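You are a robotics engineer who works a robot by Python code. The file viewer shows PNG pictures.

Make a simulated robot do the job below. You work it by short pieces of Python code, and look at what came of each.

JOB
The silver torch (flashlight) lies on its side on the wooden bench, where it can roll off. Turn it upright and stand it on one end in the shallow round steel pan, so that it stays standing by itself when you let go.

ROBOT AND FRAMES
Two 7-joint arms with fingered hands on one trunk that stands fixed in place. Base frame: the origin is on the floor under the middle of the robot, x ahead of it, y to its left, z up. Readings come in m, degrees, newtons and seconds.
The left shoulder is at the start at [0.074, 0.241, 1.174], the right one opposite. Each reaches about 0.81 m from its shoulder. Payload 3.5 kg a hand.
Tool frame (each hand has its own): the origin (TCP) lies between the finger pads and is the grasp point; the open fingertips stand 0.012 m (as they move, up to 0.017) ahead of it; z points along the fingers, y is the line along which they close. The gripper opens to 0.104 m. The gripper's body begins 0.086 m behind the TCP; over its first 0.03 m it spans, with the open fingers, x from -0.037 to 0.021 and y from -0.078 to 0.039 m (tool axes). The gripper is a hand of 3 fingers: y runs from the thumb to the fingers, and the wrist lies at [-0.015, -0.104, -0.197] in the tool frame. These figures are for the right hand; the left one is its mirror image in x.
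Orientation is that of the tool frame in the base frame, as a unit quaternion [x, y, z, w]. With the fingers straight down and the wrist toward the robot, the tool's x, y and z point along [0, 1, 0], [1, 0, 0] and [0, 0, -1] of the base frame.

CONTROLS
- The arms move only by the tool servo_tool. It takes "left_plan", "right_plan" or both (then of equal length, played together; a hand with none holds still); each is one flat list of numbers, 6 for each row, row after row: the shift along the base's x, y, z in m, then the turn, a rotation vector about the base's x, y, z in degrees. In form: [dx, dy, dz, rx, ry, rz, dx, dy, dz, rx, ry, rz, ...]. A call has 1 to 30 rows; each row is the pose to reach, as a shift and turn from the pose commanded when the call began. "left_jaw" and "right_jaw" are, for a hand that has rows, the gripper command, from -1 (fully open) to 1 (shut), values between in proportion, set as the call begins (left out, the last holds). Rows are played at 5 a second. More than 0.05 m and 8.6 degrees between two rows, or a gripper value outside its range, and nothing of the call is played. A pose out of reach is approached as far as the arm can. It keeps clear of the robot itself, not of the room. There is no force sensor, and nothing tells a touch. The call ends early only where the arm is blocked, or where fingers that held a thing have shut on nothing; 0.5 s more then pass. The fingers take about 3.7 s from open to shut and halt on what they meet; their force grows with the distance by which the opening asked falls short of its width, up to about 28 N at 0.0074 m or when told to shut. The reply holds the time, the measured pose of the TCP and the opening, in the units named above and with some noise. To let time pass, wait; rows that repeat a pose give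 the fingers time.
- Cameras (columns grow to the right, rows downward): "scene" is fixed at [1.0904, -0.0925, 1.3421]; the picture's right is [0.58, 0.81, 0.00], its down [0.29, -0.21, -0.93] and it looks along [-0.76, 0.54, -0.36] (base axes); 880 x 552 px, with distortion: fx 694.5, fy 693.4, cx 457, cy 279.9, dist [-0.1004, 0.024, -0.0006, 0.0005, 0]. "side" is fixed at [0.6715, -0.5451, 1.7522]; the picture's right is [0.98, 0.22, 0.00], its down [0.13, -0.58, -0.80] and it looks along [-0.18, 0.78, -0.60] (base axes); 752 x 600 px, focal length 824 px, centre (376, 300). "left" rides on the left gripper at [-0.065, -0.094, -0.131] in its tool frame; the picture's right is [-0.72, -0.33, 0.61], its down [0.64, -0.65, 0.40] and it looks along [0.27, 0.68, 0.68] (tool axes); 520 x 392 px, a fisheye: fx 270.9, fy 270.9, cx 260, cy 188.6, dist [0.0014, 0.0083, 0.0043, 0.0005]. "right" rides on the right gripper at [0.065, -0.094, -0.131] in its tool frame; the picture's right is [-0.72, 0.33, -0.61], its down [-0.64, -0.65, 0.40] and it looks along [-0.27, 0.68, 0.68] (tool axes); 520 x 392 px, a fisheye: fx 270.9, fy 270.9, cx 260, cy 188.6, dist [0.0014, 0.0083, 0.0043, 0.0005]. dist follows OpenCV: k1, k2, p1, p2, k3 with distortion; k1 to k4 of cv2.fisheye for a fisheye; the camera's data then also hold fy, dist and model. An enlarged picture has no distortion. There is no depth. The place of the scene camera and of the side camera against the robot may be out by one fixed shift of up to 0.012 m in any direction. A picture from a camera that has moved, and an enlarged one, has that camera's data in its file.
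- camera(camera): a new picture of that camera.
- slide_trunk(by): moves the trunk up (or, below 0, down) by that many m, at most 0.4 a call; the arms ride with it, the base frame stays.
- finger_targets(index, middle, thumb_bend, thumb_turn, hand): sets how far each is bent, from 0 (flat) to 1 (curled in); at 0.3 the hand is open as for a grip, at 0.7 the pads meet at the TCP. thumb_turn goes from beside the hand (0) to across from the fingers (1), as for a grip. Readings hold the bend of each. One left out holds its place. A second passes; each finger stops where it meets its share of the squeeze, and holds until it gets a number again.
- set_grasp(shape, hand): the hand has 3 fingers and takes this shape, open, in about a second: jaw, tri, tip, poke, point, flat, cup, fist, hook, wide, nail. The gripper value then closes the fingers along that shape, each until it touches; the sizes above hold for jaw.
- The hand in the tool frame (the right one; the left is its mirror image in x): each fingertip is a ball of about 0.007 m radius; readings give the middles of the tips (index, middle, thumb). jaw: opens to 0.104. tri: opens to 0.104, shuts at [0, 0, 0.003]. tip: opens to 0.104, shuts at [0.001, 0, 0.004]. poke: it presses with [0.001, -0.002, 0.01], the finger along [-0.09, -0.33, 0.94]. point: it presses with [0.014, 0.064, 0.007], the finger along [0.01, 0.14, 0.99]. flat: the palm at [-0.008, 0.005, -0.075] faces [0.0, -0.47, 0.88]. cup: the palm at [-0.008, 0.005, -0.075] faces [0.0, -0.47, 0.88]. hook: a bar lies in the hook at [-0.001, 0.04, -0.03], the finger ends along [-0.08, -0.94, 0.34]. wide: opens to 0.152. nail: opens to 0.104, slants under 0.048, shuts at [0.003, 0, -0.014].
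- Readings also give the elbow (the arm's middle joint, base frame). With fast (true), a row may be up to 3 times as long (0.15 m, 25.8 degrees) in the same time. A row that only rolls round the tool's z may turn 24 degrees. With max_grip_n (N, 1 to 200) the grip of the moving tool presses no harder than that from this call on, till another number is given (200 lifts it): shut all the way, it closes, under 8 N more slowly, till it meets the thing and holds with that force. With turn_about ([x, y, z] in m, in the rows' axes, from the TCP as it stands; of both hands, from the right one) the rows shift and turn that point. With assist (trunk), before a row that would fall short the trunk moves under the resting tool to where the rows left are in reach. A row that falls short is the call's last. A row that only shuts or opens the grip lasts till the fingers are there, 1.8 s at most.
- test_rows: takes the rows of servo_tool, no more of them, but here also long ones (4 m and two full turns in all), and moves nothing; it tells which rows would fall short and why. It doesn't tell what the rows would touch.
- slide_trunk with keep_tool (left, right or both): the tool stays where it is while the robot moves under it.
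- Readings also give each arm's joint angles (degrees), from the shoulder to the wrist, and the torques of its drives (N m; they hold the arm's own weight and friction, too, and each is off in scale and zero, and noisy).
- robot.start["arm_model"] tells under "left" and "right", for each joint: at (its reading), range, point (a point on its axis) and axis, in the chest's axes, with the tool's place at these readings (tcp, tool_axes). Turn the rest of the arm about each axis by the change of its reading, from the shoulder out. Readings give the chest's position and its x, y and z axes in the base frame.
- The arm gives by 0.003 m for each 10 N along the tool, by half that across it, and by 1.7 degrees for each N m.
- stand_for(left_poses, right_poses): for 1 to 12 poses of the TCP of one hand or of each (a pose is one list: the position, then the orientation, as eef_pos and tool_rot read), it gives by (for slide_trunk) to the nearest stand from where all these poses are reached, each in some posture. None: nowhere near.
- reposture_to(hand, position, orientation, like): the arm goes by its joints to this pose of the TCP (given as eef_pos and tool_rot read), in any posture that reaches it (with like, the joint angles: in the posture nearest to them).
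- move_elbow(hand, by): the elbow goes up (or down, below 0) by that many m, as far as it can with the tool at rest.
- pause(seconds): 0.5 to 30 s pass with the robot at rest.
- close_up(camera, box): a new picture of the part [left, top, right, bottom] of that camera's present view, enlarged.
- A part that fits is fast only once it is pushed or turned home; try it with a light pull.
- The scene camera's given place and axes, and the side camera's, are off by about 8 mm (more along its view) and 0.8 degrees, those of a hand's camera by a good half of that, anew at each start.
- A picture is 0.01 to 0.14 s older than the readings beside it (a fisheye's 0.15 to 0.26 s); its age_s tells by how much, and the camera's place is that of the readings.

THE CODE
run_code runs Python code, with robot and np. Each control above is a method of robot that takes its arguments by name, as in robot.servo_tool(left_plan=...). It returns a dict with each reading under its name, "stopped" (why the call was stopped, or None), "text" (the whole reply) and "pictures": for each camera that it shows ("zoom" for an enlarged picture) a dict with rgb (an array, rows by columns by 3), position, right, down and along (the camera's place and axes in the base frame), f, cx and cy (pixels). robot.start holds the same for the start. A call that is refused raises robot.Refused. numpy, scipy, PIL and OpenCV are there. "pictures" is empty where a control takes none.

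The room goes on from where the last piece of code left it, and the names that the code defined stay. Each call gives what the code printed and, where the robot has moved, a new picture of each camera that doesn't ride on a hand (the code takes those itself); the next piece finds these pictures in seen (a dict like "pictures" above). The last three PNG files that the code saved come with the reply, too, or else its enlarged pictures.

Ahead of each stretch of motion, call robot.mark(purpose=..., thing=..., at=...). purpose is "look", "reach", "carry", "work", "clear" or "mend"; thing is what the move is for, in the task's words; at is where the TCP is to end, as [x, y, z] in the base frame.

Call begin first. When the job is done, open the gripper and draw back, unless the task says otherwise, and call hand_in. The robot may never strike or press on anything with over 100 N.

Request:
begin()

```text
The code runs in /workdir/runs/start0.
t: 0.0
left_eef_pos: [0.3307, 0.4602, 1.0966]
left_tool_rot: [0.707, 0.707, 0.0, 0.0]
left_width: 0.1036
left_shape: jaw
left_bend: [0.3, 0.3, 0.3, 0.97]
left_fingertips: [[-0.0057, 0.0583, 0.0037], [0.0119, 0.0592, 0.0041], [-0.0001, -0.0587, 0.0017]]
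left_joint angles: [-4.5, 65.4, 63.0, 128.4, 83.8, -107.3, 16.7]
left_joint torques: [3.29, 9.57, 4.97, 0.2, -0.26, 0.55, 0.03]
left_elbow: [0.0629, 0.5233, 1.0685]
right_eef_pos: [0.4493, 0.0217, 1.1129]
right_tool_rot: [0.707, 0.707, 0.0, 0.0]
right_width: 0.1036
right_shape: jaw
right_bend: [0.3, 0.3, 0.3, 0.97]
right_fingertips: [[0.0057, 0.0582, 0.0024], [-0.0102, 0.0591, 0.0041], [-0.0005, -0.0588, 0.002]]
right_joint angles: [120.0, 11.4, -84.7, 107.3, -104.2, 96.5, -85.6]
right_joint torques: [11.15, 1.87, 4.34, -1.67, -0.43, 0.05, 0.01]
right_elbow: [0.3541, -0.2714, 1.285]
trunk travel left (down, up): [-0.271, 0.483]
chest position: [0.0549, 0.0, 1.177]
chest axes: [[0.9884, -0.0002, -0.1519], [0.0002, 1.0, 0.0], [0.1519, 0.0, 0.9884]]
at 0 s; pictures: scene, side
```

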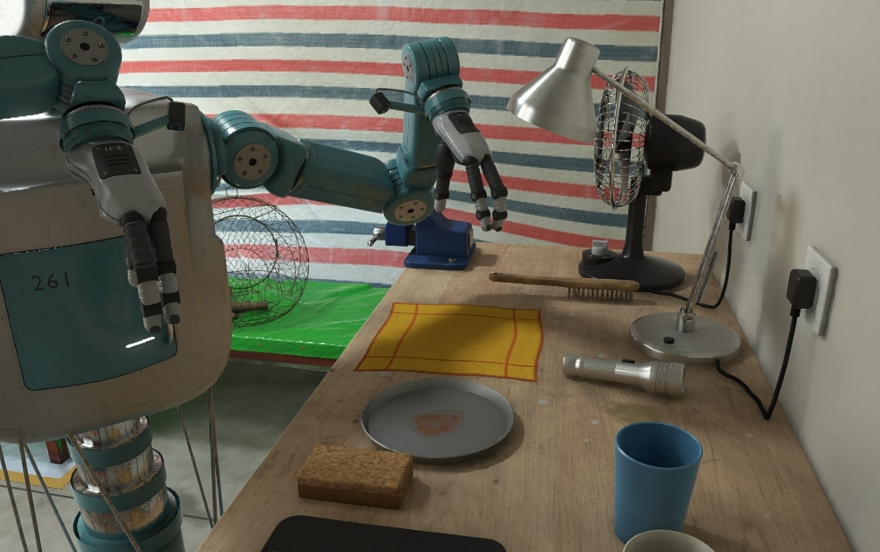

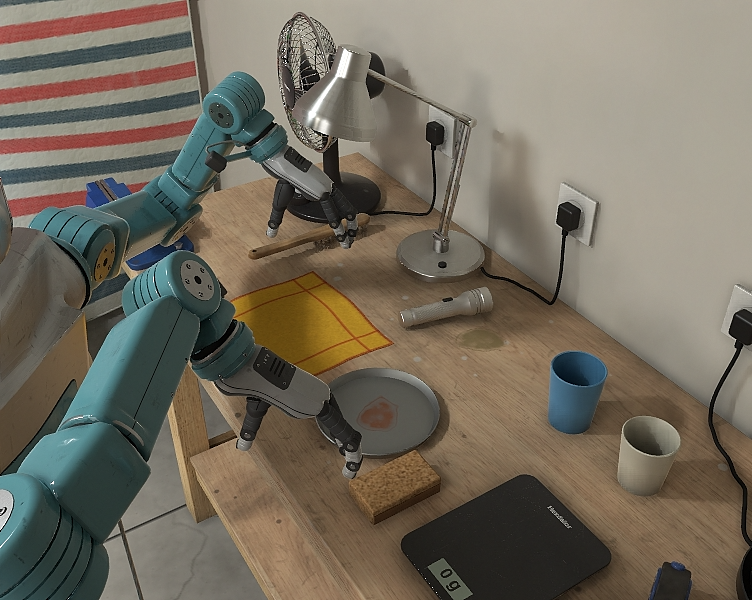

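```python
import numpy as np, json
from PIL import Image
s=robot.start
print(s.keys())
print(json.dumps(s['arm_model'],default=lambda o:o.tolist())[:3500])
for k,p in s['pictures'].items():
    print(k,{a:(b if a!='rgb' else b.shape) for a,b in p.items()})
z1=robot.close_up(camera='scene',box=[545,320,705,420])
z2=robot.close_up(camera='side',box=[385,260,510,360])
for z in (z1,z2):
    print({a:(b if a!='rgb' else b.shape) for a,b in z['pictures']['zoom'].items()})
```

```text
dict_keys(['stopped', 'text', 't', 'left_eef_pos', 'left_tool_rot', 'left_width', 'left_shape', 'left_bend', 'left_fingertips', 'left_joint angles', 'left_joint torques', 'left_elbow', 'right_eef_pos', 'right_tool_rot', 'right_width', 'right_shape', 'right_bend', 'right_fingertips', 'right_joint angles', 'right_joint torques', 'right_elbow', 'trunk travel left (down, up)', 'chest position', 'chest axes', 'pictures', 'arm_model'])
{"left": {"at": [-4.52, 65.42, 62.95, 128.41, 83.77, -107.27, 16.71], "range": [[-66.0, 170.0], [-23.0, 147.0], [-147.0, 147.0], [2.0, 144.0], [-164.0, 164.0], [-115.0, 115.0], [-172.0, 172.0]], "point": [[0.02, 0.1735, 0.0], [0.02, 0.2405, 0.0], [0.017, 0.3228, -0.0375], [0.025, 0.5254, -0.1029], [0.0714, 0.5281, -0.0216], [0.152, 0.4761, 0.1416], [0.1913, 0.476, 0.1032]], "axis": [[0.0, -1.0, 0.0], [0.9969, 0.0, -0.0789], [0.0328, -0.9094, 0.4146], [0.8553, -0.1891, -0.4824], [-0.4256, 0.2747, -0.8622], [-0.201, -0.9577, -0.2059], [-0.7162, 0.0003, 0.6979]], "slides": [false, false, false, false, false, false, false], "tcp": [0.2852, 0.4609, -0.0375], "tool_axes": [[0.0003, 1.0, -0.0001], [0.9884, -0.0003, 0.152], [0.152, -0.0001, -0.9884]]}, "right": {"at": [120.0, 11.37, -84.72, 107.28, -104.18, 96.48, -85.61], "range": [[-66.0, 170.0], [-23.0, 147.0], [-147.0, 147.0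], [2.0, 144.0], [-164.0, 164.0], [-115.0, 115.0], [-172.0, 172.0]], "point": [[0.02, -0.1735, 0.0], [0.02, -0.2405, 0.0], [0.0968, -0.2584, 0.0444], [0.2796, -0.272, 0.1529], [0.2921, -0.1808, 0.1701], [0.2668, 0.0068, 0.1747], [0.3062, 0.0068, 0.1363]], "axis": [[0.0, -1.0, 0.0], [0.5, 0.0, -0.866], [0.849, -0.1972, 0.4902], [-0.5136, -0.0902, 0.8533], [-0.1337, 0.9907, 0.0243], [-0.696, -0.0764, -0.714], [0.7161, -0.0001, -0.698]], "slides": [false, false, false, false, false, false, false], "tcp": [0.4, 0.0219, -0.0044], "tool_axes": [[0.0002, 1.0, 0.0], [0.9884, -0.0002, 0.1519], [0.1519, 0.0, -0.9884]]}}
scene {'position': array([ 1.0904, -0.0925,  1.3421]), 'right': array([0.5804, 0.8143, 0.    ]), 'down': array([ 0.2895, -0.2064, -0.9347]), 'along': array([-0.7611,  0.5425, -0.3555]), 'f': 694.5, 'cx': 457.0, 'cy': 279.9, 'fy': 693.4, 'dist': array([-0.1004,  0.024 , -0.0006,  0.0005,  0.    ]), 'model': 'radial', 'age_s': 0.063, 'rgb': (552, 880, 3)}
right {'position': array([0.3571, 0.0872, 1.2424]), 'right': array([ 0.325 , -0.7196,  0.6137]), 'down': array([-0.6536, -0.6399, -0.4042]), 'along': array([ 0.6835, -0.2698, -0.6782]), 'f': 270.9, 'cx': 260.0, 'cy': 188.6, 'fy': 270.9, 'dist': array([0.0014, 0.0083, 0.0043, 0.0005]), 'model': 'fisheye', 'age_s': 0.171, 'rgb': (392, 520, 3)}
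left {'position': array([0.2357, 0.3958, 1.2278]), 'right': array([-0.327 , -0.7188, -0.6135]), 'down': array([-0.652 ,  0.6415, -0.4042]), 'along': array([ 0.6842,  0.2678, -0.6784]), 'f': 270.9, 'cx': 260.0, 'cy': 188.6, 'fy': 270.9, 'dist': array([0.0014, 0.0083, 0.0043, 0.0005]), 'model': 'fisheye', 'age_s': 0.207, 'rgb': (392, 520, 3)}
side {'position': array([ 0.6715, -0.5451,  1.7522]), 'right': array([0.9756, 0.2197, 0.    ]), 'down': array([ 0.131 , -0.5816, -0.8029]), 'along': array([-0.1764,  0.7833, -0.5961]), 'f': 824.2, 'cx': 376.0, 'cy': 300.0, 'age_s': 0.058, 'rgb': (600, 752, 3)}
{'position': array([ 1.0904, -0.0925,  1.3421]), 'right': array([0.5804, 0.8143, 0.    ]), 'down': array([ 0.2895, -0.2064, -0.9347]), 'along': array([-0.7611,  0.5425, -0.3555]), 'f': 3713.9, 'cx': -469.9, 'cy': -215.2, 'age_s': 0.063, 'rgb': (548, 880, 3)}
{'position': array([ 0.6715, -0.5451,  1.7522]), 'right': array([0.9756, 0.2197, 0.    ]), 'down': array([ 0.131 , -0.5816, -0.8029]), 'along': array([-0.1764,  0.7833, -0.5961]), 'f': 4945.5, 'cx': -53.0, 'cy': 240.0, 'age_s': 0.058, 'rgb': (600, 752, 3)}
at 0 s; pictures: 002_zoom.png, 003_zoom.png
```

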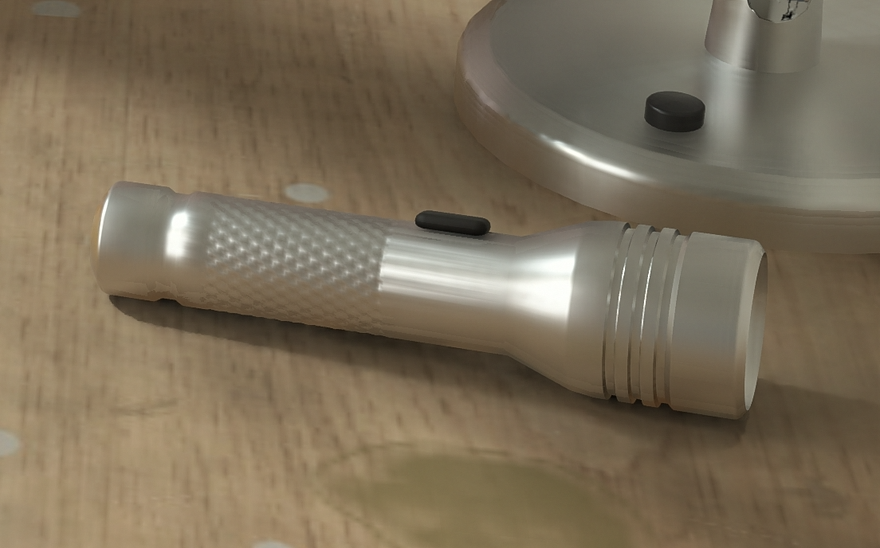

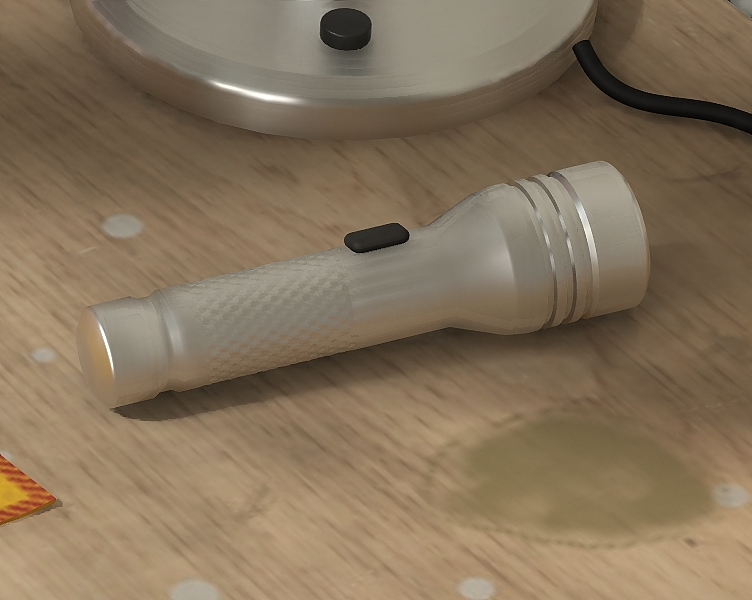

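```python
import cv2
from scipy.spatial.transform import Rotation as R
Z1=z1['pictures']['zoom'];Z2=z2['pictures']['zoom']
z3=robot.close_up(camera='scene',box=[345,355,535,475])['pictures']['zoom']
z4=robot.close_up(camera='side',box=[300,350,460,478])['pictures']['zoom']
Image.fromarray(z3['rgb']).save('a.png');Image.fromarray(z4['rgb']).save('b.png')
hr=s['pictures']['right'];hl=s['pictures']['left']
Image.fromarray(np.hstack([hl['rgb'],hr['rgb']])).resize((2080,784),Image.LANCZOS).save('c.png')
```

```text
at 0 s; pictures: a.png, b.png
```

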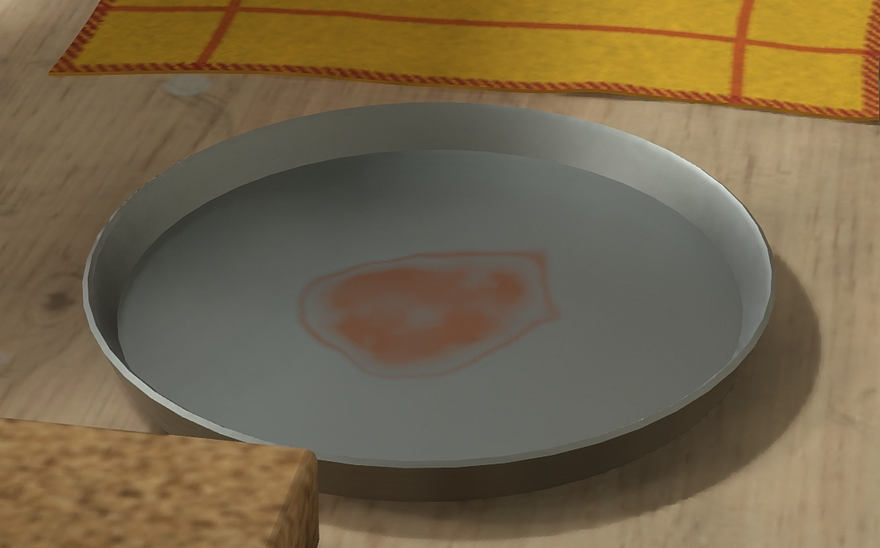

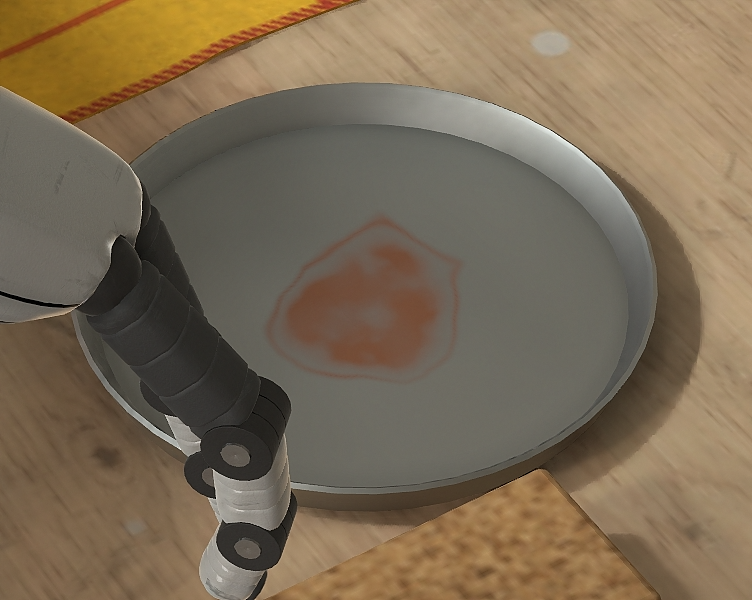

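View /workdir/runs/start0/c.png

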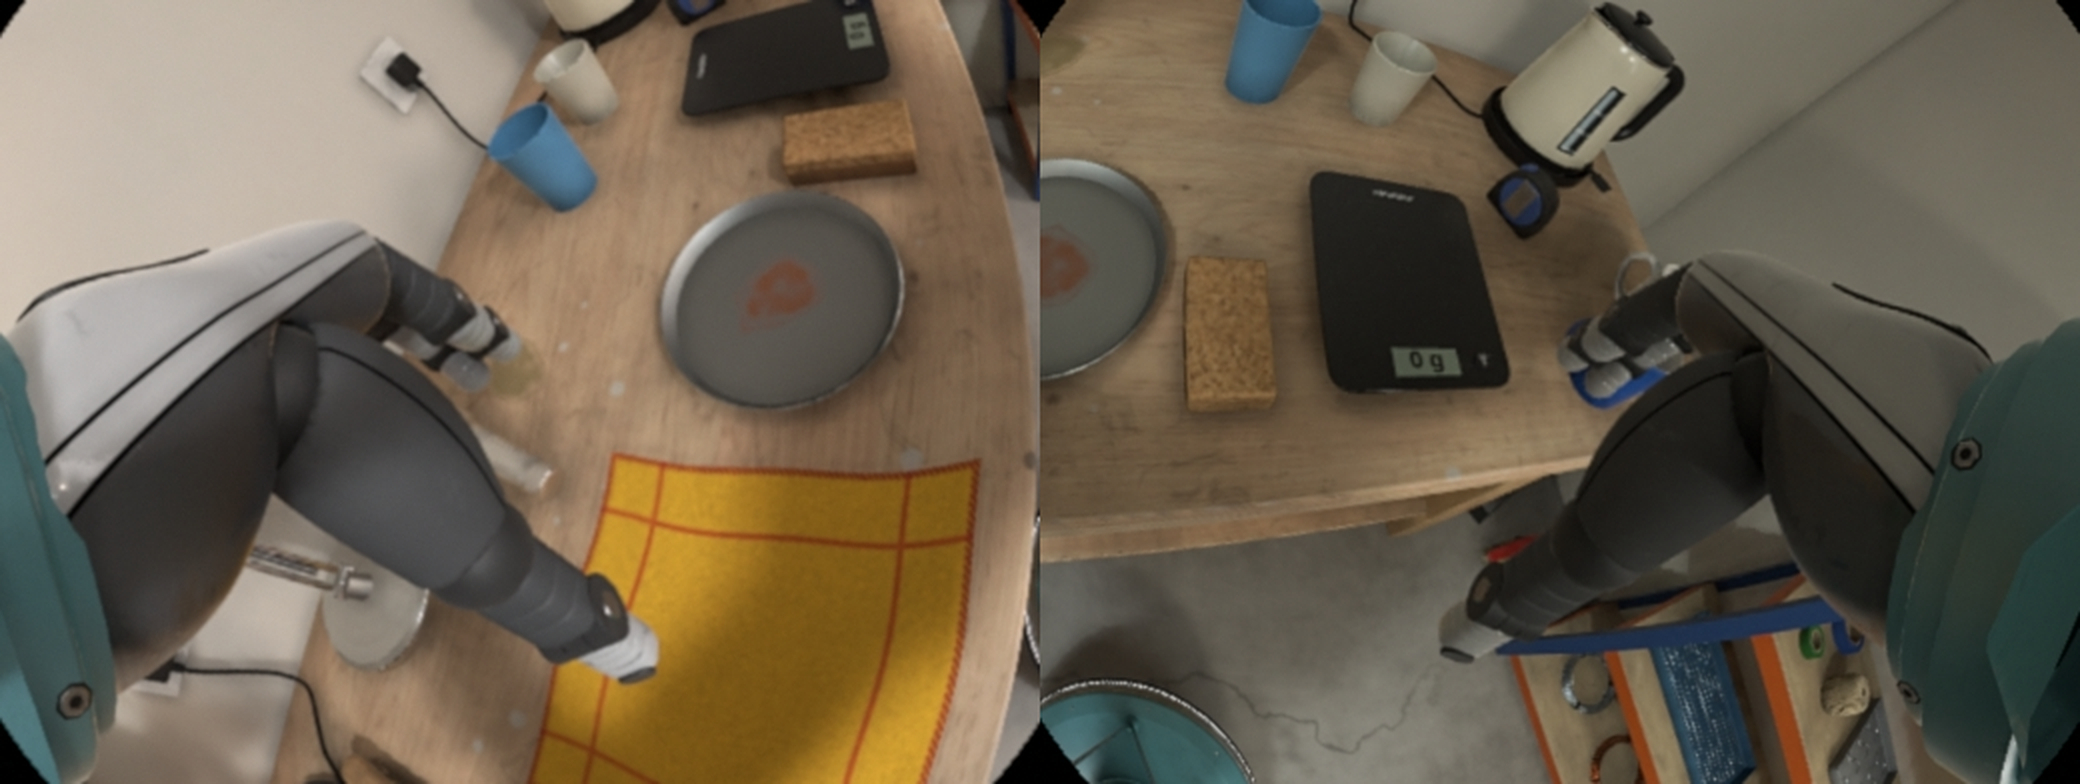

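```python
def ray(p,u,v):
    f=p['f'];fy=p.get('fy',f)
    K=np.array([[f,0,p['cx']],[0,fy,p['cy']],[0,0,1.]])
    pt=np.array([[[u,v]]],float)
    if p.get('model')=='fisheye': x,y=cv2.fisheye.undistortPoints(pt,K,np.array(p['dist'],float))[0,0]
    elif 'dist' in p: x,y=cv2.undistortPoints(pt,K,np.array(p['dist'],float))[0,0]
    else: x,y=(u-p['cx'])/f,(v-p['cy'])/fy
    d=x*np.array(p['right'])+y*np.array(p['down'])+np.array(p['along'])
    return np.array(p['position']),d/np.linalg.norm(d)
def proj(p,X):
    X=np.atleast_2d(X)-p['position']
    c=np.stack([X@p['right'],X@p['down'],X@p['along']],1)
    f=p['f'];fy=p.get('fy',f)
    x=c[:,0]/c[:,2];y=c[:,1]/c[:,2]
    if p.get('model')=='fisheye':
        r=np.hypot(c[:,0],c[:,1]);th=np.arctan2(r,c[:,2]);k=p['dist']
        td=th*(1+k[0]*th**2+k[1]*th**4+k[2]*th**6+k[3]*th**8)
        x=c[:,0]/r*td;y=c[:,1]/r*td
    elif 'dist' in p:
        k1,k2,p1,p2,k3=p['dist'];r2=x*x+y*y;g=1+k1*r2+k2*r2**2+k3*r2**3
        x,y=x*g+2*p1*x*y+p2*(r2+2*x*x),y*g+p1*(r2+2*y*y)+2*p2*x*y
    return np.stack([p['cx']+f*x,p['cy']+fy*y],1)
def tri(*obs):
    A=np.zeros((3,3));b=np.zeros(3);rs=[ray(*o) for o in obs]
    for o,d in rs:
        M=np.eye(3)-np.outer(d,d);A+=M;b+=M@o
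    X=np.linalg.solve(A,b)
    return X.round(4),[round(float(np.linalg.norm(np.cross(X-o,d))),4) for o,d in rs]
def onz(p,u,v,z):
    o,d=ray(p,u,v);return (o+d*(z-o[2])/d[2]).round(4)
SC=s['pictures']['scene'];SD=s['pictures']['side']
print('button',tri((Z1,452,220),(Z2,377,235)))
print('lamp button',tri((Z1,675,102),(Z2,346,22)))
print('dot',tri((Z1,307,193),(Z2,122,226)))
print('tail',tri((Z1,103,238),(Z2,93,357)))
print('head',tri((Z1,757,331),(Z2,625,235)))
print('stain corner1',tri((z3,544,254),(z4,382,218)))
print('stain corner2',tri((z3,558,318),(z4,460,262)))
print('cloth corner',tri((SC,537,381),(SD,393,344),(hl,613/2,456/2)))
print('lamp joint',tri((SC,737,168),(SD,470,121)))
print('lamp shade top',tri((SC,582,42),(SD,354,49)))
print('lamp shade rim',tri((SC,552,125),(SD,334,128)))
print('lamp foot',tri((SC,686,318),(SD,441,240)))
print('blue cup rim',tri((SC,659,445),(SD,579,368)))
print('cork top',tri((SC,355,466),(SD,394,482)))
for h in ('left','right'):
    Rm=R.from_quat(s[h+'_tool_rot']);P=np.array(s[h+'_eef_pos'])+Rm.apply(s[h+'_fingertips'])
    print(h,P.round(4),proj(SC,P).round(1),proj(SD,P).round(1))
```

```text
button (array([0.5413, 0.5887, 0.9069]), [0.0038, 0.0038])
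lamp button (array([0.5131, 0.714 , 0.8938]), [0.0037, 0.0037])
dot (array([0.4606, 0.6255, 0.8703]), [0.0041, 0.0041])
tail (array([0.4688, 0.5389, 0.8869]), [0.0048, 0.0048])
head (array([0.6096, 0.6228, 0.8943]), [0.0031, 0.0031])
stain corner1 (array([0.4763, 0.357 , 0.8781]), [0.0039, 0.0039])
stain corner2 (array([0.5055, 0.3407, 0.8791]), [0.0044, 0.0044])
cloth corner (array([0.4628, 0.4962, 0.8685]), [0.0039, 0.0045, 0.0015])
lamp joint (array([0.537 , 0.7925, 1.1472]), [0.0015, 0.0015])
lamp shade top (array([0.3707, 0.6356, 1.3151]), [0.0022, 0.0022])
lamp shade rim (array([0.3435, 0.6097, 1.1973]), [0.0009, 0.0009])
lamp foot (array([0.5005, 0.7692, 0.9091]), [0.0042, 0.0042])
blue cup rim (array([0.7588, 0.3772, 0.9739]), [0.0034, 0.0034])
cork top (array([0.534 , 0.1743, 0.9039]), [0.0032, 0.0032])
left [[0.389  0.4545 1.0929]
 [0.3899 0.4721 1.0925]
 [0.272  0.4601 1.0949]] [[485.9 217.3]
 [496.8 215.7]
 [439.8 197.7]] [[338.4 240.1]
 [341.9 234.3]
 [264.6 228. ]]
right [[0.5075 0.0274 1.1105]
 [0.5084 0.0115 1.1088]
 [0.3905 0.0212 1.1109]] [[178.9 306.3]
 [160.9 312.7]
 [141.9 269.8]] [[343.2 454.1]
 [340.2 466.6]
 [235.  440. ]]
at 0 s; pictures: none, as the robot has not moved
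```

```python
def zoom(cam,box): return robot.close_up(camera=cam,box=[int(b) for b in box])['pictures']['zoom']
def tips(r,h): return np.array(r[h+'_eef_pos'])+R.from_quat(r[h+'_tool_rot']).apply(r[h+'_fingertips'])
def draw(p,P,rad=0.007,img=None,col=(255,0,0)):
    im=np.ascontiguousarray(p['rgb'].copy()) if img is None else img
    for X,uv in zip(np.atleast_2d(P),proj(p,P)):
        d=(X-p['position'])@p['along']
        cv2.circle(im,(int(round(uv[0])),int(round(uv[1]))),max(1,int(rad*p['f']/d)),col,1,cv2.LINE_AA)
    return im
F1=zoom('scene',[400,150,546,242]);F2=zoom('side',[250,170,375,270]);F3=zoom('scene',[90,255,236,347]);F4=zoom('side',[228,385,378,505])
Image.fromarray(np.vstack([draw(F1,tips(s,'left')),draw(F3,tips(s,'right'))]) if F1['rgb'].shape[1]==F3['rgb'].shape[1] else F1['rgb']).save('a.png')
Image.fromarray(np.vstack([draw(F2,tips(s,'left')),draw(F4,tips(s,'right'))])).save('b.png')
print(F1['rgb'].shape,F2['rgb'].shape)
for F,h in((F1,'left'),(F3,'right'),(F2,'left'),(F4,'right')):print(proj(F,tips(s,h)).round(0))
```

```text
(548, 880, 3) (600, 752, 3)
[[516. 402.]
 [580. 392.]
 [243. 285.]]
[[542. 303.]
 [433. 340.]
 [319.  91.]]
[[531. 421.]
 [553. 386.]
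 [ 89. 348.]]
[[577. 346.]
 [562. 408.]
 [ 36. 275.]]
at 0 s; pictures: a.png, b.png
```

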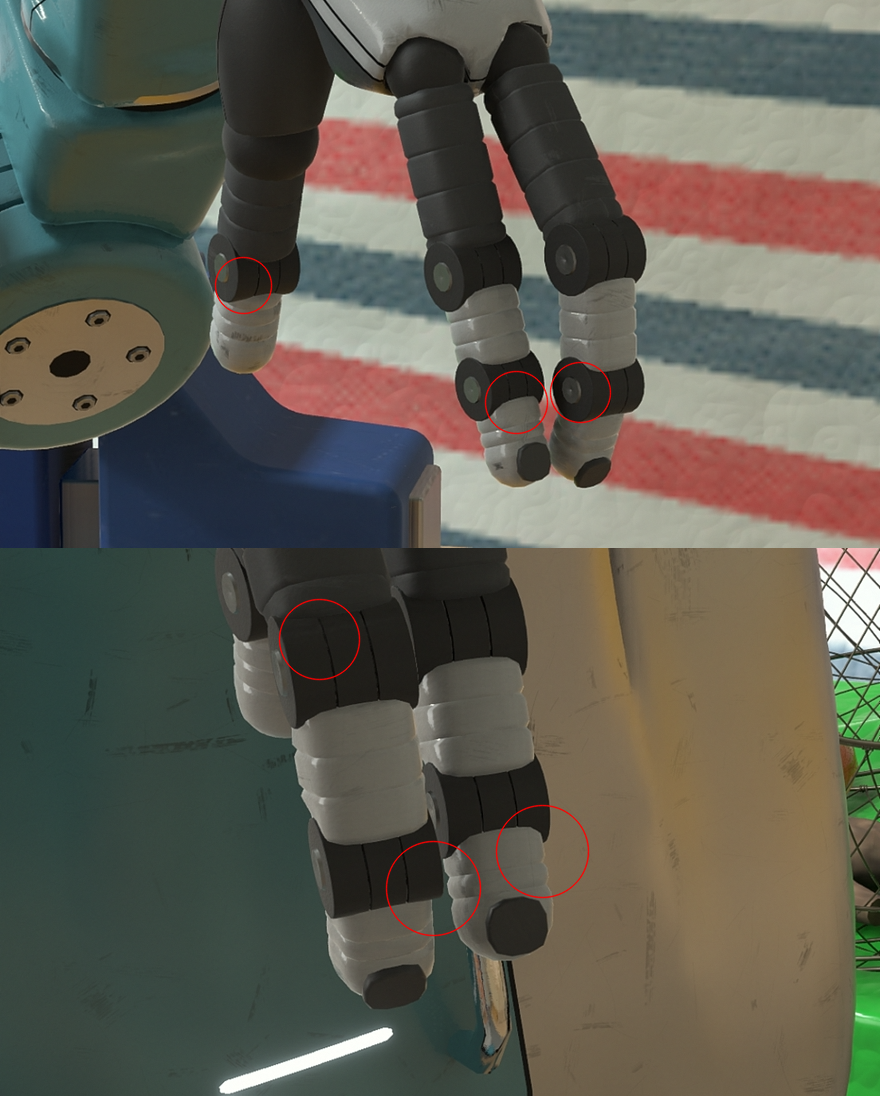

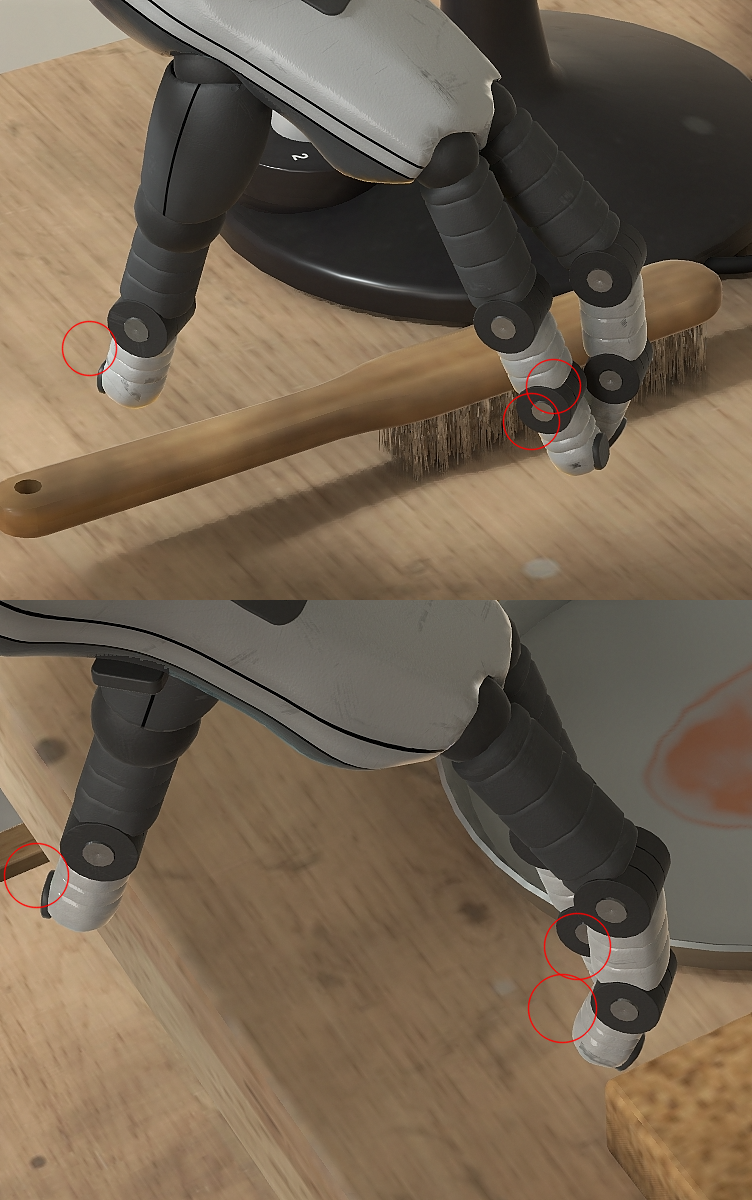

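```python
H1=zoom('left',[230,80,500,284]);H2=zoom('right',[0,50,250,238])
for H in (H1,H2): print({a:(b if a!='rgb' else b.shape) for a,b in H.items()})
Image.fromarray(H1['rgb']).resize((H1['rgb'].shape[1]*2,H1['rgb'].shape[0]*2),Image.LANCZOS).save('a.png')
Image.fromarray(H2['rgb']).resize((H2['rgb'].shape[1]*2,H2['rgb'].shape[0]*2),Image.LANCZOS).save('b.png')
Image.fromarray(np.hstack([draw(hl,tips(s,'left')),draw(hr,tips(s,'right'))])).resize((2080,784),Image.LANCZOS).save('c.png')
```

```text
{'position': array([0.2357, 0.3958, 1.2278]), 'right': array([-0.327 , -0.7188, -0.6135]), 'down': array([-0.652 ,  0.6415, -0.4042]), 'along': array([ 0.6842,  0.2678, -0.6784]), 'f': 365.8, 'cx': 42.8, 'cy': 274.5, 'age_s': 0.207, 'rgb': (520, 520, 3)}
{'position': array([0.3571, 0.0872, 1.2424]), 'right': array([ 0.325 , -0.7196,  0.6137]), 'down': array([-0.6536, -0.6399, -0.4042]), 'along': array([ 0.6835, -0.2698, -0.6782]), 'f': 332.7, 'cx': 532.3, 'cy': 356.9, 'age_s': 0.171, 'rgb': (520, 520, 3)}
at 0 s; pictures: a.png, b.png
```

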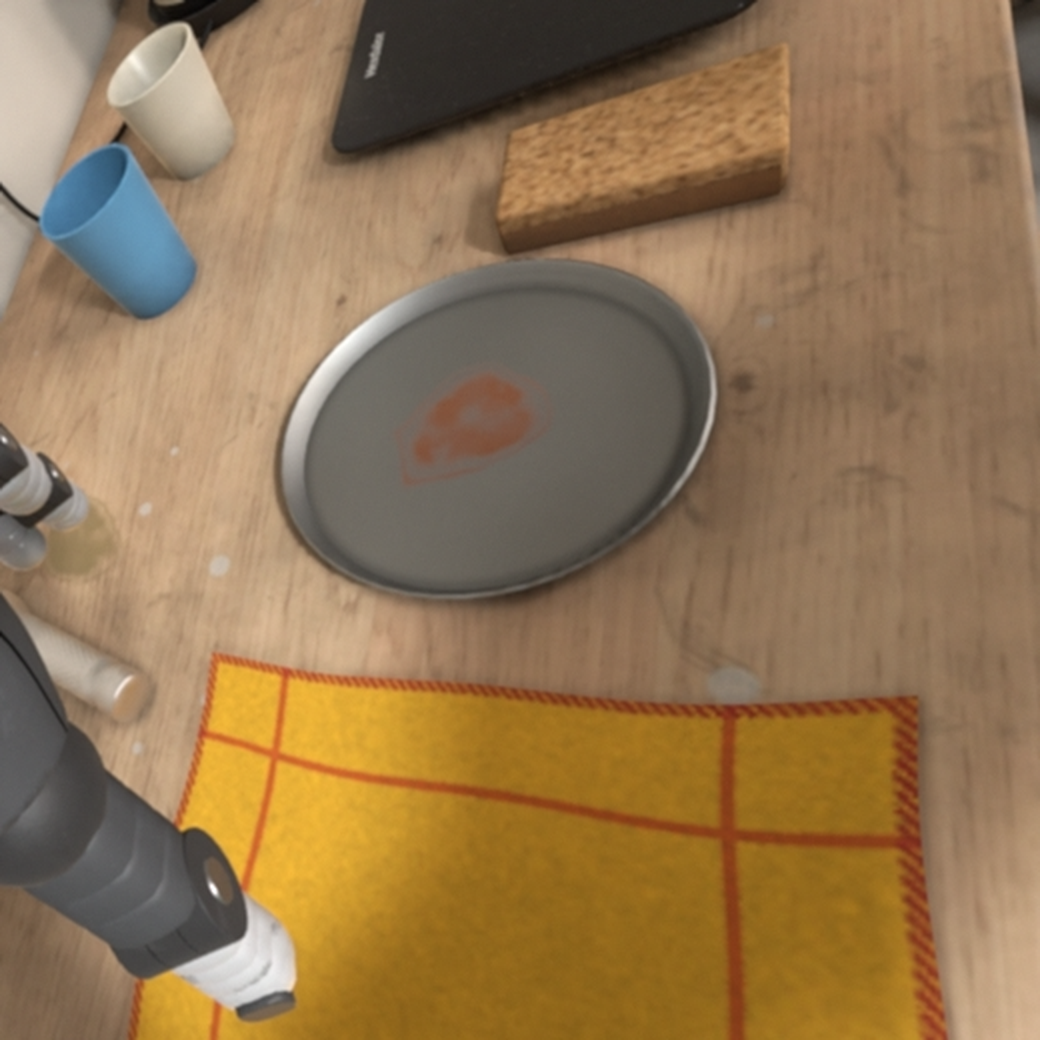

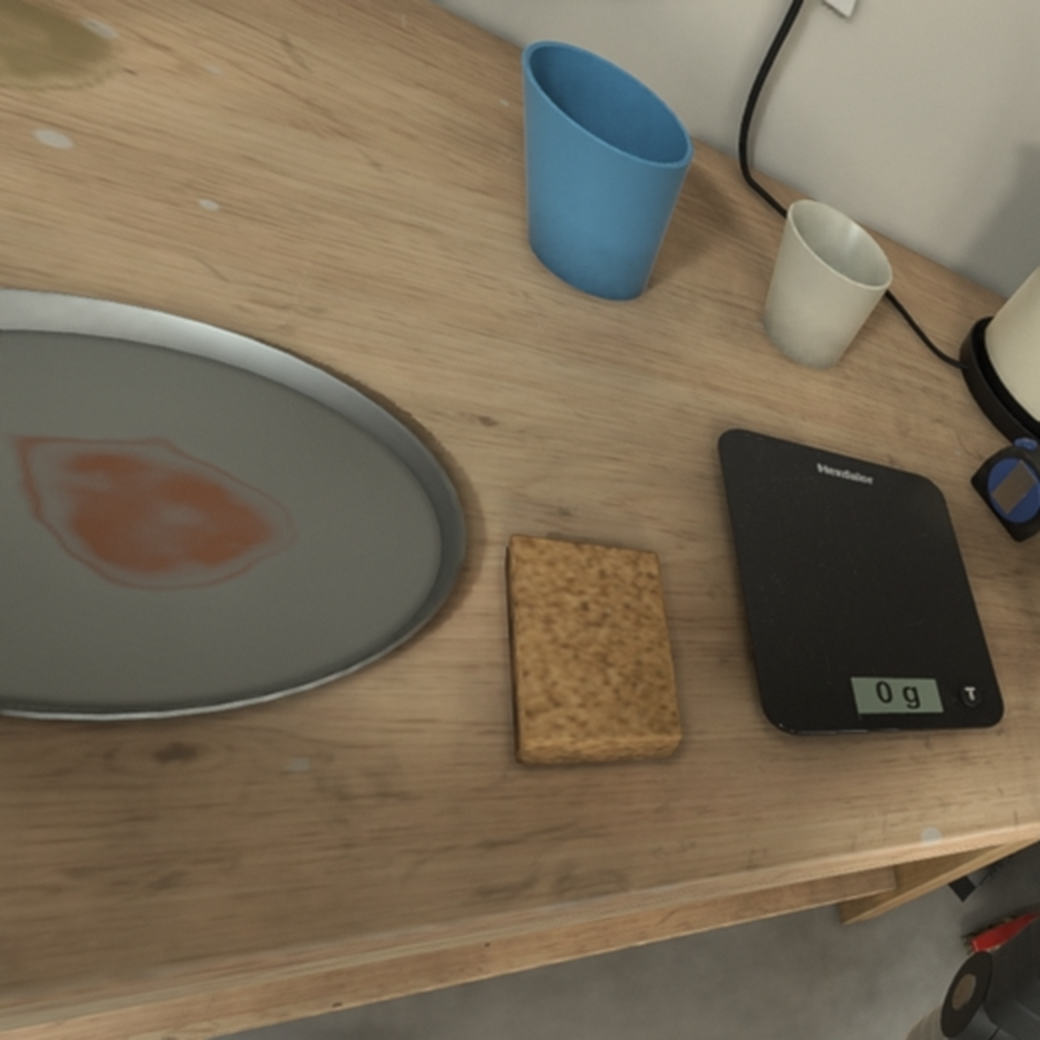

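View /workdir/runs/start0/c.png

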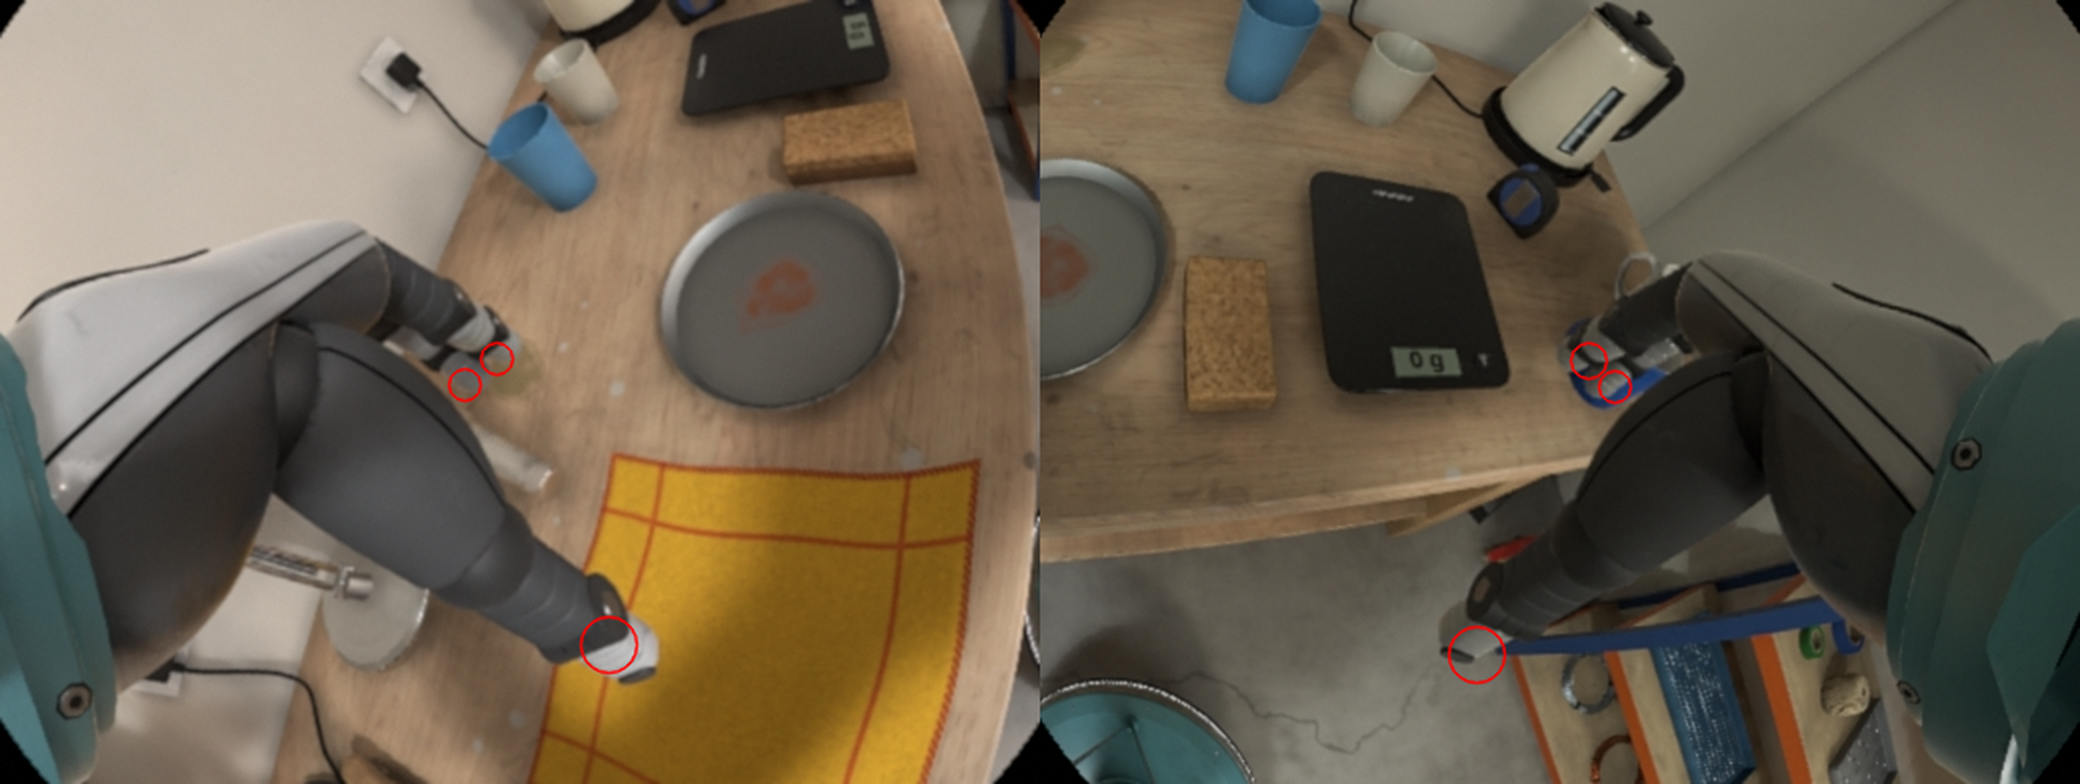

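```python
G1=zoom('scene',[480,350,680,475]);G2=zoom('side',[360,280,540,424]);G3=zoom('scene',[270,380,470,505])
Image.fromarray(G1['rgb']).save('d.png');Image.fromarray(G2['rgb']).save('e.png');Image.fromarray(G3['rgb']).save('f.png')
```

```text
at 0 s; pictures: d.png, e.png, f.png
```

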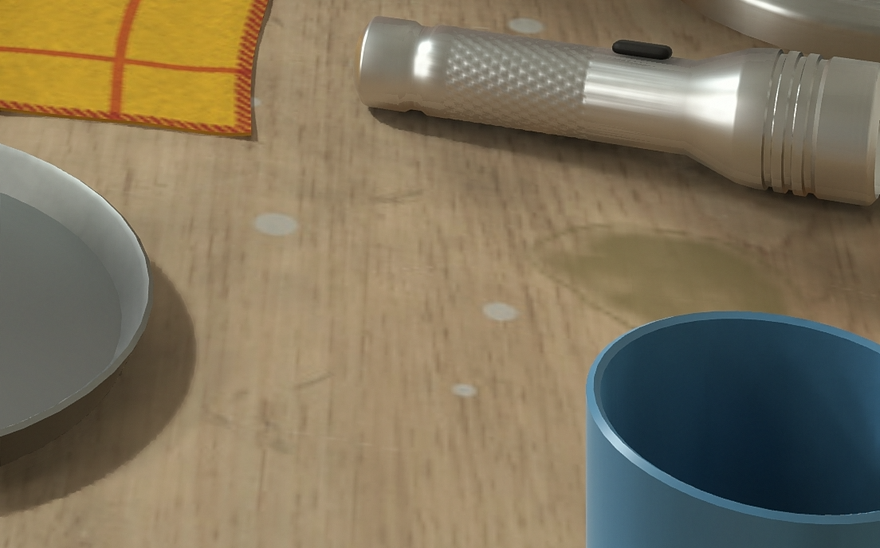

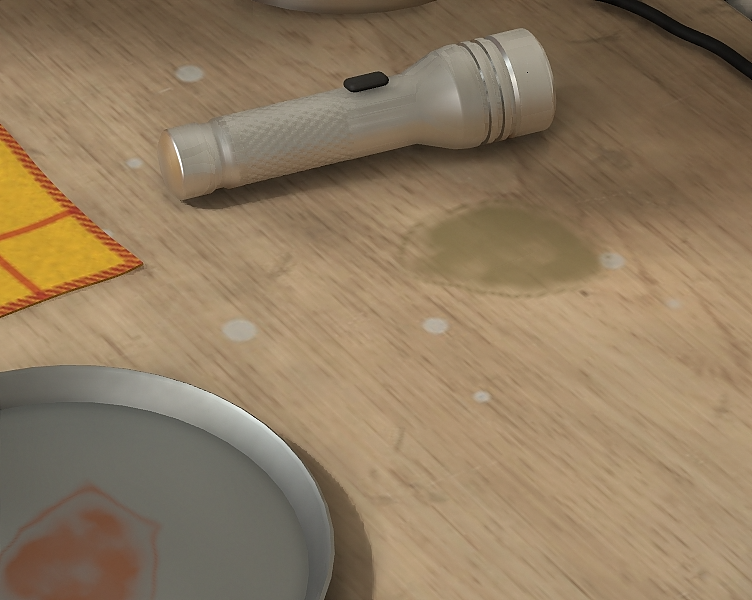

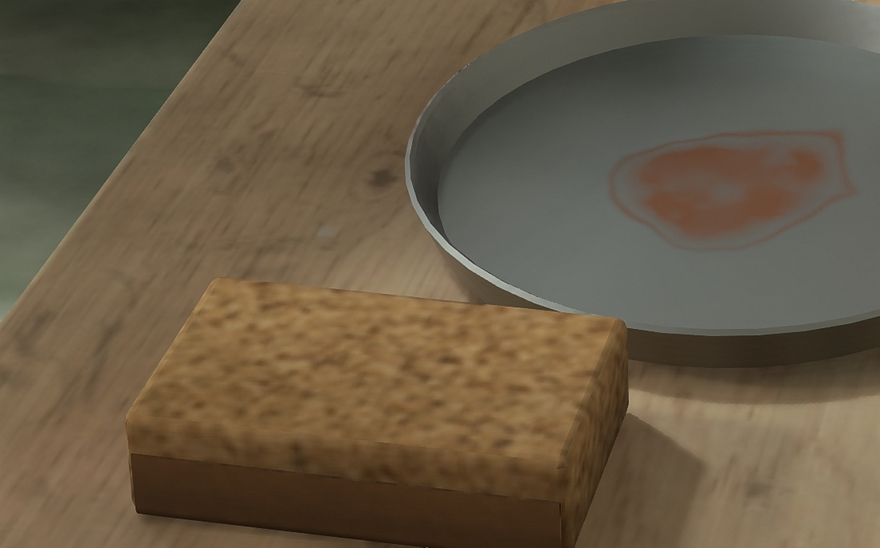

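```python
from scipy.optimize import least_squares
CAMS=['scene','side','left','right']
def tag(p,cam,r=None):
    p['cam']=cam
    if cam in('left','right'): p['Rt']=R.from_quat(r[cam+'_tool_rot'])
    return p
for p in (SC,Z1,z3,F1,F3,G1,G3): tag(p,'scene')
for p in (SD,Z2,z4,F2,F4,G2): tag(p,'side')
for p in (hl,H1): tag(p,'left',s)
for p in (hr,H2): tag(p,'right',s)
CAL=np.zeros((4,6))
def cor(p,cal=None):
    c=(CAL if cal is None else cal)[CAMS.index(p['cam'])]
    t,w=c[:3],c[3:]
    if 'Rt' in p: t=p['Rt'].apply(t);w=p['Rt'].apply(w)
    Q=R.from_rotvec(w).as_matrix();q=dict(p)
    q['position']=p['position']+t
    for k in('right','down','along'):q[k]=Q@p[k]
    return q
pts={ # name:(on bench, observations)
'd1':(1,[(G1,276,224),(G2,239,330),(H1,219/2,565/2)]),
'd2':(1,[(G1,500,311.5),(G2,435,326),(H1,145/2,509/2),(H2,54/2,139/2)]),
'd3':(1,[(G1,464,390),(G2,482,397),(H1,175/2,451/2),(H2,209/2,205/2)]),
'd4':(1,[(G1,526,25),(G2,189,74)]),
'd5':(1,[(G2,134,163),(H1,137/2,748/2)]),
'd6':(1,[(G2,611,261),(H2,100/2,29/2)]),
'knot':(1,[(G3,381,178),(z4,107,457),(H1,742/2,382/2),(H2,176/2,752/2)]),
'd7':(1,[(G3,327,232),(z4,135,527),(H1,765/2,321/2),(H2,298/2,765/2)]),
'd8':(1,[(z3,187,85),(H1,733/2,685/2)]),
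'st1':(0,[(z3,544,254),(z4,382,218),(H1,407/2,484/2),(H2,14/2,438/2)]),
'st2':(0,[(z3,558,318),(z4,460,262),(H2,166/2,440/2)]),
'cl':(0,[(G1,251,135),(G2,142,264),(H1,216/2,653/2)]),
'cl2':(0,[(z3,50,73),(H1,918/2,697/2)]),
'btn':(0,[(Z1,452,220),(Z2,377,235)]),
'lbtn':(0,[(Z1,675,102),(Z2,346,22)]),
'ljoint':(0,[(SC,737,168),(SD,470,121)]),
}
TL=np.array(s['left_eef_pos'])+R.from_quat(s['left_tool_rot']).apply([[-.006,.059,.003],[.011,.059,.004],[0,-.059,.002]])
TR=np.array(s['right_eef_pos'])+R.from_quat(s['right_tool_rot']).apply([[.006,.059,.003],[-.011,.059,.004],[0,-.059,.002]])
known=[(TL[0],F1,515,456),(TL[1],F1,580,455),(TL[2],F1,244,341),(TR[0],F3,503,362),(TR[1],F3,382,402),(TR[2],F3,275,147),
(TL[0],F2,575,447),(TL[1],F2,597,418),(TL[2],F2,134,378),(TR[2],F4,83,297),(TR[1],F4,607,434),
(TL[0],hl,503/2,343/2),(TL[1],hl,470/2,373/2),(TL[2],hl,632/2,648/2),(TR[0],hr,537/2,355/2),(TR[1],hr,563/2,382/2),(TR[2],hr,427/2,632/2)]
def fit():
    global CAL,ZB,PT
    names=list(pts)
    x0=np.concatenate([np.zeros(24),[0.87]]+[tri(*pts[n][1])[0] for n in names])
    def res(x,show=False):
        cal=x[:24].reshape(4,6);out=[]
        for i in range(4):
            out+=list(cal[i,:3]/(0.010 if i<2 else 0.004))+list(cal[i,3:]/np.radians(0.7 if i<2 else 0.4))
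        for i,n in enumerate(names):
            X=x[25+3*i:28+3*i]
            if pts[n][0]: out.append((X[2]-x[24])/0.0002)
            for p,u,v in pts[n][1]:
                q=cor(p,cal);e=proj(q,X)[0]-[u,v];sg=0.8 if 'Rt' in p else 2.0
                out+=list(e/sg)
                if show:print(n,p['cam'],e.round(1),end='; ')
        for X,p,u,v in known:
            q=cor(p,cal);e=(proj(q,X)[0]-[u,v])*np.linalg.norm(X-q['position'])/q['f']
            out+=list(e/0.0012)
            if show:print('K',p['cam'],(e*1000).round(1),end='; ')
        return np.array(out)
    o=least_squares(res,x0,x_scale=0.01,loss='soft_l1');res(o.x,True)
    CAL=o.x[:24].reshape(4,6);ZB=o.x[24];PT={n:o.x[25+3*i:28+3*i] for i,n in enumerate(names)}
    cov=np.linalg.inv(o.jac.T@o.jac)
    print('\n',(CAL[:,:3]*1000).round(1),np.degrees(CAL[:,3:]).round(2),ZB,np.sqrt(cov[24,24]),{k:v.round(4) for k,v in PT.items()})
fit()
```

```text
d1 scene [ 0.1 -0.1]; d1 side [0.4 0. ]; d1 left [0.3 0.2]; d2 scene [0.2 0.1]; d2 side [ 0.3 -0.5]; d2 left [ 0.5 -0.1]; d2 right [-0.1 -0. ]; d3 scene [0.1 0.4]; d3 side [-0.7 -0.3]; d3 left [ 0.  -0.1]; d3 right [ 0.  -0.1]; d4 scene [-0.5 -0.1]; d4 side [ 0.5 -0.5]; d5 side [ 0.2 -0.5]; d5 left [ 0.2 -0. ]; d6 side [-0.1 -0.4]; d6 right [0.1 0. ]; knot scene [1.7 1. ]; knot side [-0.   0.3]; knot left [ 0.1 -0.1]; knot right [-0.1  0.5]; d7 scene [0.4 0.2]; d7 side [-0.1  0.1]; d7 left [ 0.1 -0.5]; d7 right [-0.2 -0. ]; d8 scene [ 0.6 -0.5]; d8 left [ 0.2 -0.1]; st1 scene [-1.1 -0. ]; st1 side [-1.4 -1.3]; st1 left [-1.1  1.1]; st1 right [ 0.6 -0. ]; st2 scene [-0.4 -0.4]; st2 side [0.8 1.7]; st2 right [-0.2 -0.2]; cl scene [-0.7  0. ]; cl side [-0.1  0.8]; cl left [-1.  0.]; cl2 scene [-0.5 -0.1]; cl2 left [-0.1  0. ]; btn scene [ 0.3 -0.5]; btn side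 [-0.2  0.6]; lbtn scene [-0.1  0.1]; lbtn side [ 0.1 -0.2]; ljoint scene [-0.4  0.5]; ljoint side [ 0.4 -0.7]; K scene [0.8 0.4]; K scene [-0.2 -1. ]; K scene [-0.4  0.2]; K scene [-0.5  0.9]; K scene [-0.7 -0.2]; K scene [ 1.2 -0.8]; K side [0.8 0.5]; K side [-0.5 -0.2]; K side [-0.2  0.1]; K side [ 0.  -0.3]; K side [ 0.  -0.1]; K left [0.3 0.3]; K left [1.5 0.3]; K left [-1.1 -0.3]; K right [-0.2 -0.4]; K right [ 0.5 -0.2]; K right [-0.1  0.6]; 
 [[-9.1  9.7 -3.3]
 [-6.1 -3.4  2. ]
 [ 7.9  5.   4.8]
 [-0.6 -5.7 -7.3]] [[ 0.62  0.51  0.22]
 [ 0.29  0.16  0.18]
 [ 0.   -0.33 -0.19]
 [-0.05 -0.07  0.44]] 0.8807943033085562 0.0010722140240601887 {'d1': array([0.501 , 0.4669, 0.8808]), 'd2': array([0.5753, 0.4865, 0.8808]), 'd3': array([0.5983, 0.4487, 0.8808]), 'd4': array([0.4487, 0.6298, 0.8808]), 'd5': array([0.4385, 0.563 , 0.8808]), 'd6': array([0.6385, 0.5421, 0.8808]), 'knot': array([0.4041, 0.2441, 0.8808]), 'd7': array([0.4201, 0.2185, 0.8808]), 'd8': array([0.3132, 0.336 , 0.8808]), 'st1': array([0.4632, 0.3649, 0.8837]), 'st2': array([0.4936, 0.3479, 0.8847]), 'cl': array([0.4558, 0.4964, 0.8821]), 'cl2': array([0.2833, 0.3034, 0.8817]), 'btn': array([0.5296, 0.5935, 0.9162]), 'lbtn': array([0.5012, 0.7172, 0.905 ]), 'ljoint': array([0.5259, 0.7948, 1.1576])}
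at 0 s; pictures: none, as the robot has not moved
```

```python
cZ1,cZ2=cor(Z1),cor(Z2)
body=[(cZ1,200,193),(cZ1,380,217),(cZ1,500,234),(cZ1,200,307),(cZ1,380,336),(cZ1,500,354),(cZ2,180,285),(cZ2,340,246),(cZ2,200,385),(cZ2,350,350),(cZ2,440,329)]
head=[(cZ1,600,221),(cZ1,700,232),(cZ1,750,239),(cZ1,600,398),(cZ1,680,411),(cZ1,735,419),(cZ2,500,184),(cZ2,595,161),(cZ2,530,333),(cZ2,630,309)]
A0=tri((cZ1,103,238),(cZ2,93,357));B0=tri((cZ1,757,331),(cZ2,625,235));print(A0,B0)
A0=A0[0];B0=B0[0]
def ld(o,d,A,a):
    n=np.cross(d,a);return abs((o-A)@n)/np.linalg.norm(n)
def rs(x):
    A,B=x[:3],x[3:6];a=(B-A)/np.linalg.norm(B-A)
    return [ld(*ray(*o),A,a)-x[6] for o in body]+[ld(*ray(*o),A,a)-x[7] for o in head]+[(A-A0)@a,(B-B0)@a]
o=least_squares(rs,np.r_[A0,B0,.014,.021]);print(o.x.round(4),np.abs(o.fun).max())
A,B=o.x[:3],o.x[3:6];rb,rh=o.x[6:];L=np.linalg.norm(B-A);ax=(B-A)/L
print(L,ax,np.degrees(np.arctan2(ax[1],ax[0])),np.degrees(np.arcsin(ax[2])))
d=PT['btn']-A;print('button s',d@ax,d-(d@ax)*ax)
def circ(C,n,r,N=60):
    u=np.cross(n,[0.01,0.02,1.] if abs(n[2])<.9 else [1.,0,0]);u/=np.linalg.norm(u);v=np.cross(n,u);t=np.linspace(0,2*np.pi,N)
    return C+r*(np.outer(np.cos(t),u)+np.outer(np.sin(t),v))
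def poly(im,p,P,col=(255,0,0)):
    cv2.polylines(im,[(proj(p,P)*16).round().astype(np.int32)],False,col,1,cv2.LINE_AA,4);return im
for p,n in((cZ1,'a'),(cZ2,'b')):
    im=p['rgb'].copy()
    for t in np.arange(0,0.1,0.02): poly(im,p,circ(A+ax*t,ax,rb))
    poly(im,p,circ(B,ax,rh));poly(im,p,circ(A+ax*.12,ax,rh))
    Image.fromarray(im).save(n+'.png')
rim=[(z3,84,290),(z3,440,102),(z3,775,275),(z3,430,467),(z3,200,420),(z3,640,428),(z3,200,145),(z3,660,147),(z4,370,83),(z4,658,285),(z4,370,494),(z4,200,116),(z4,560,134),(z4,560,437),(z4,100,382)]
def rs(x): return [np.linalg.norm((lambda o,d:o+d*(x[2]-o[2])/d[2])(*ray(cor(p),u,v))[:2]-x[:2])-x[3] for p,u,v in rim]
o=least_squares(rs,[.48,.33,.9,.1]);print('pan',o.x.round(4),np.abs(o.fun).max());PAN=o.x
L1=zoom('scene',[480,20,780,208]);L2=zoom('side',[270,20,490,196]);tag(L1,'scene');tag(L2,'side')
Image.fromarray(np.vstack([L1['rgb'][:,:752],L2['rgb']])).save('c.png')
```

```text
(array([0.4566, 0.5449, 0.8954]), [0.0008, 0.0008]) (array([0.598 , 0.6265, 0.9044]), [0.0004, 0.0004])
[0.4552 0.5476 0.8937 0.5976 0.6272 0.9044 0.0148 0.0219] 0.0005027310051942645
0.16348029856435511 [0.87090437 0.48707926 0.0654169 ] 29.217405590948893 3.750790451609985
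button s 0.08855912060178796 [-0.00279541  0.00275114  0.0167314 ]
pan [0.4662 0.3248 0.8955 0.0935] 0.0016693117285686565
at 0 s; pictures: a.png, b.png, c.png
```

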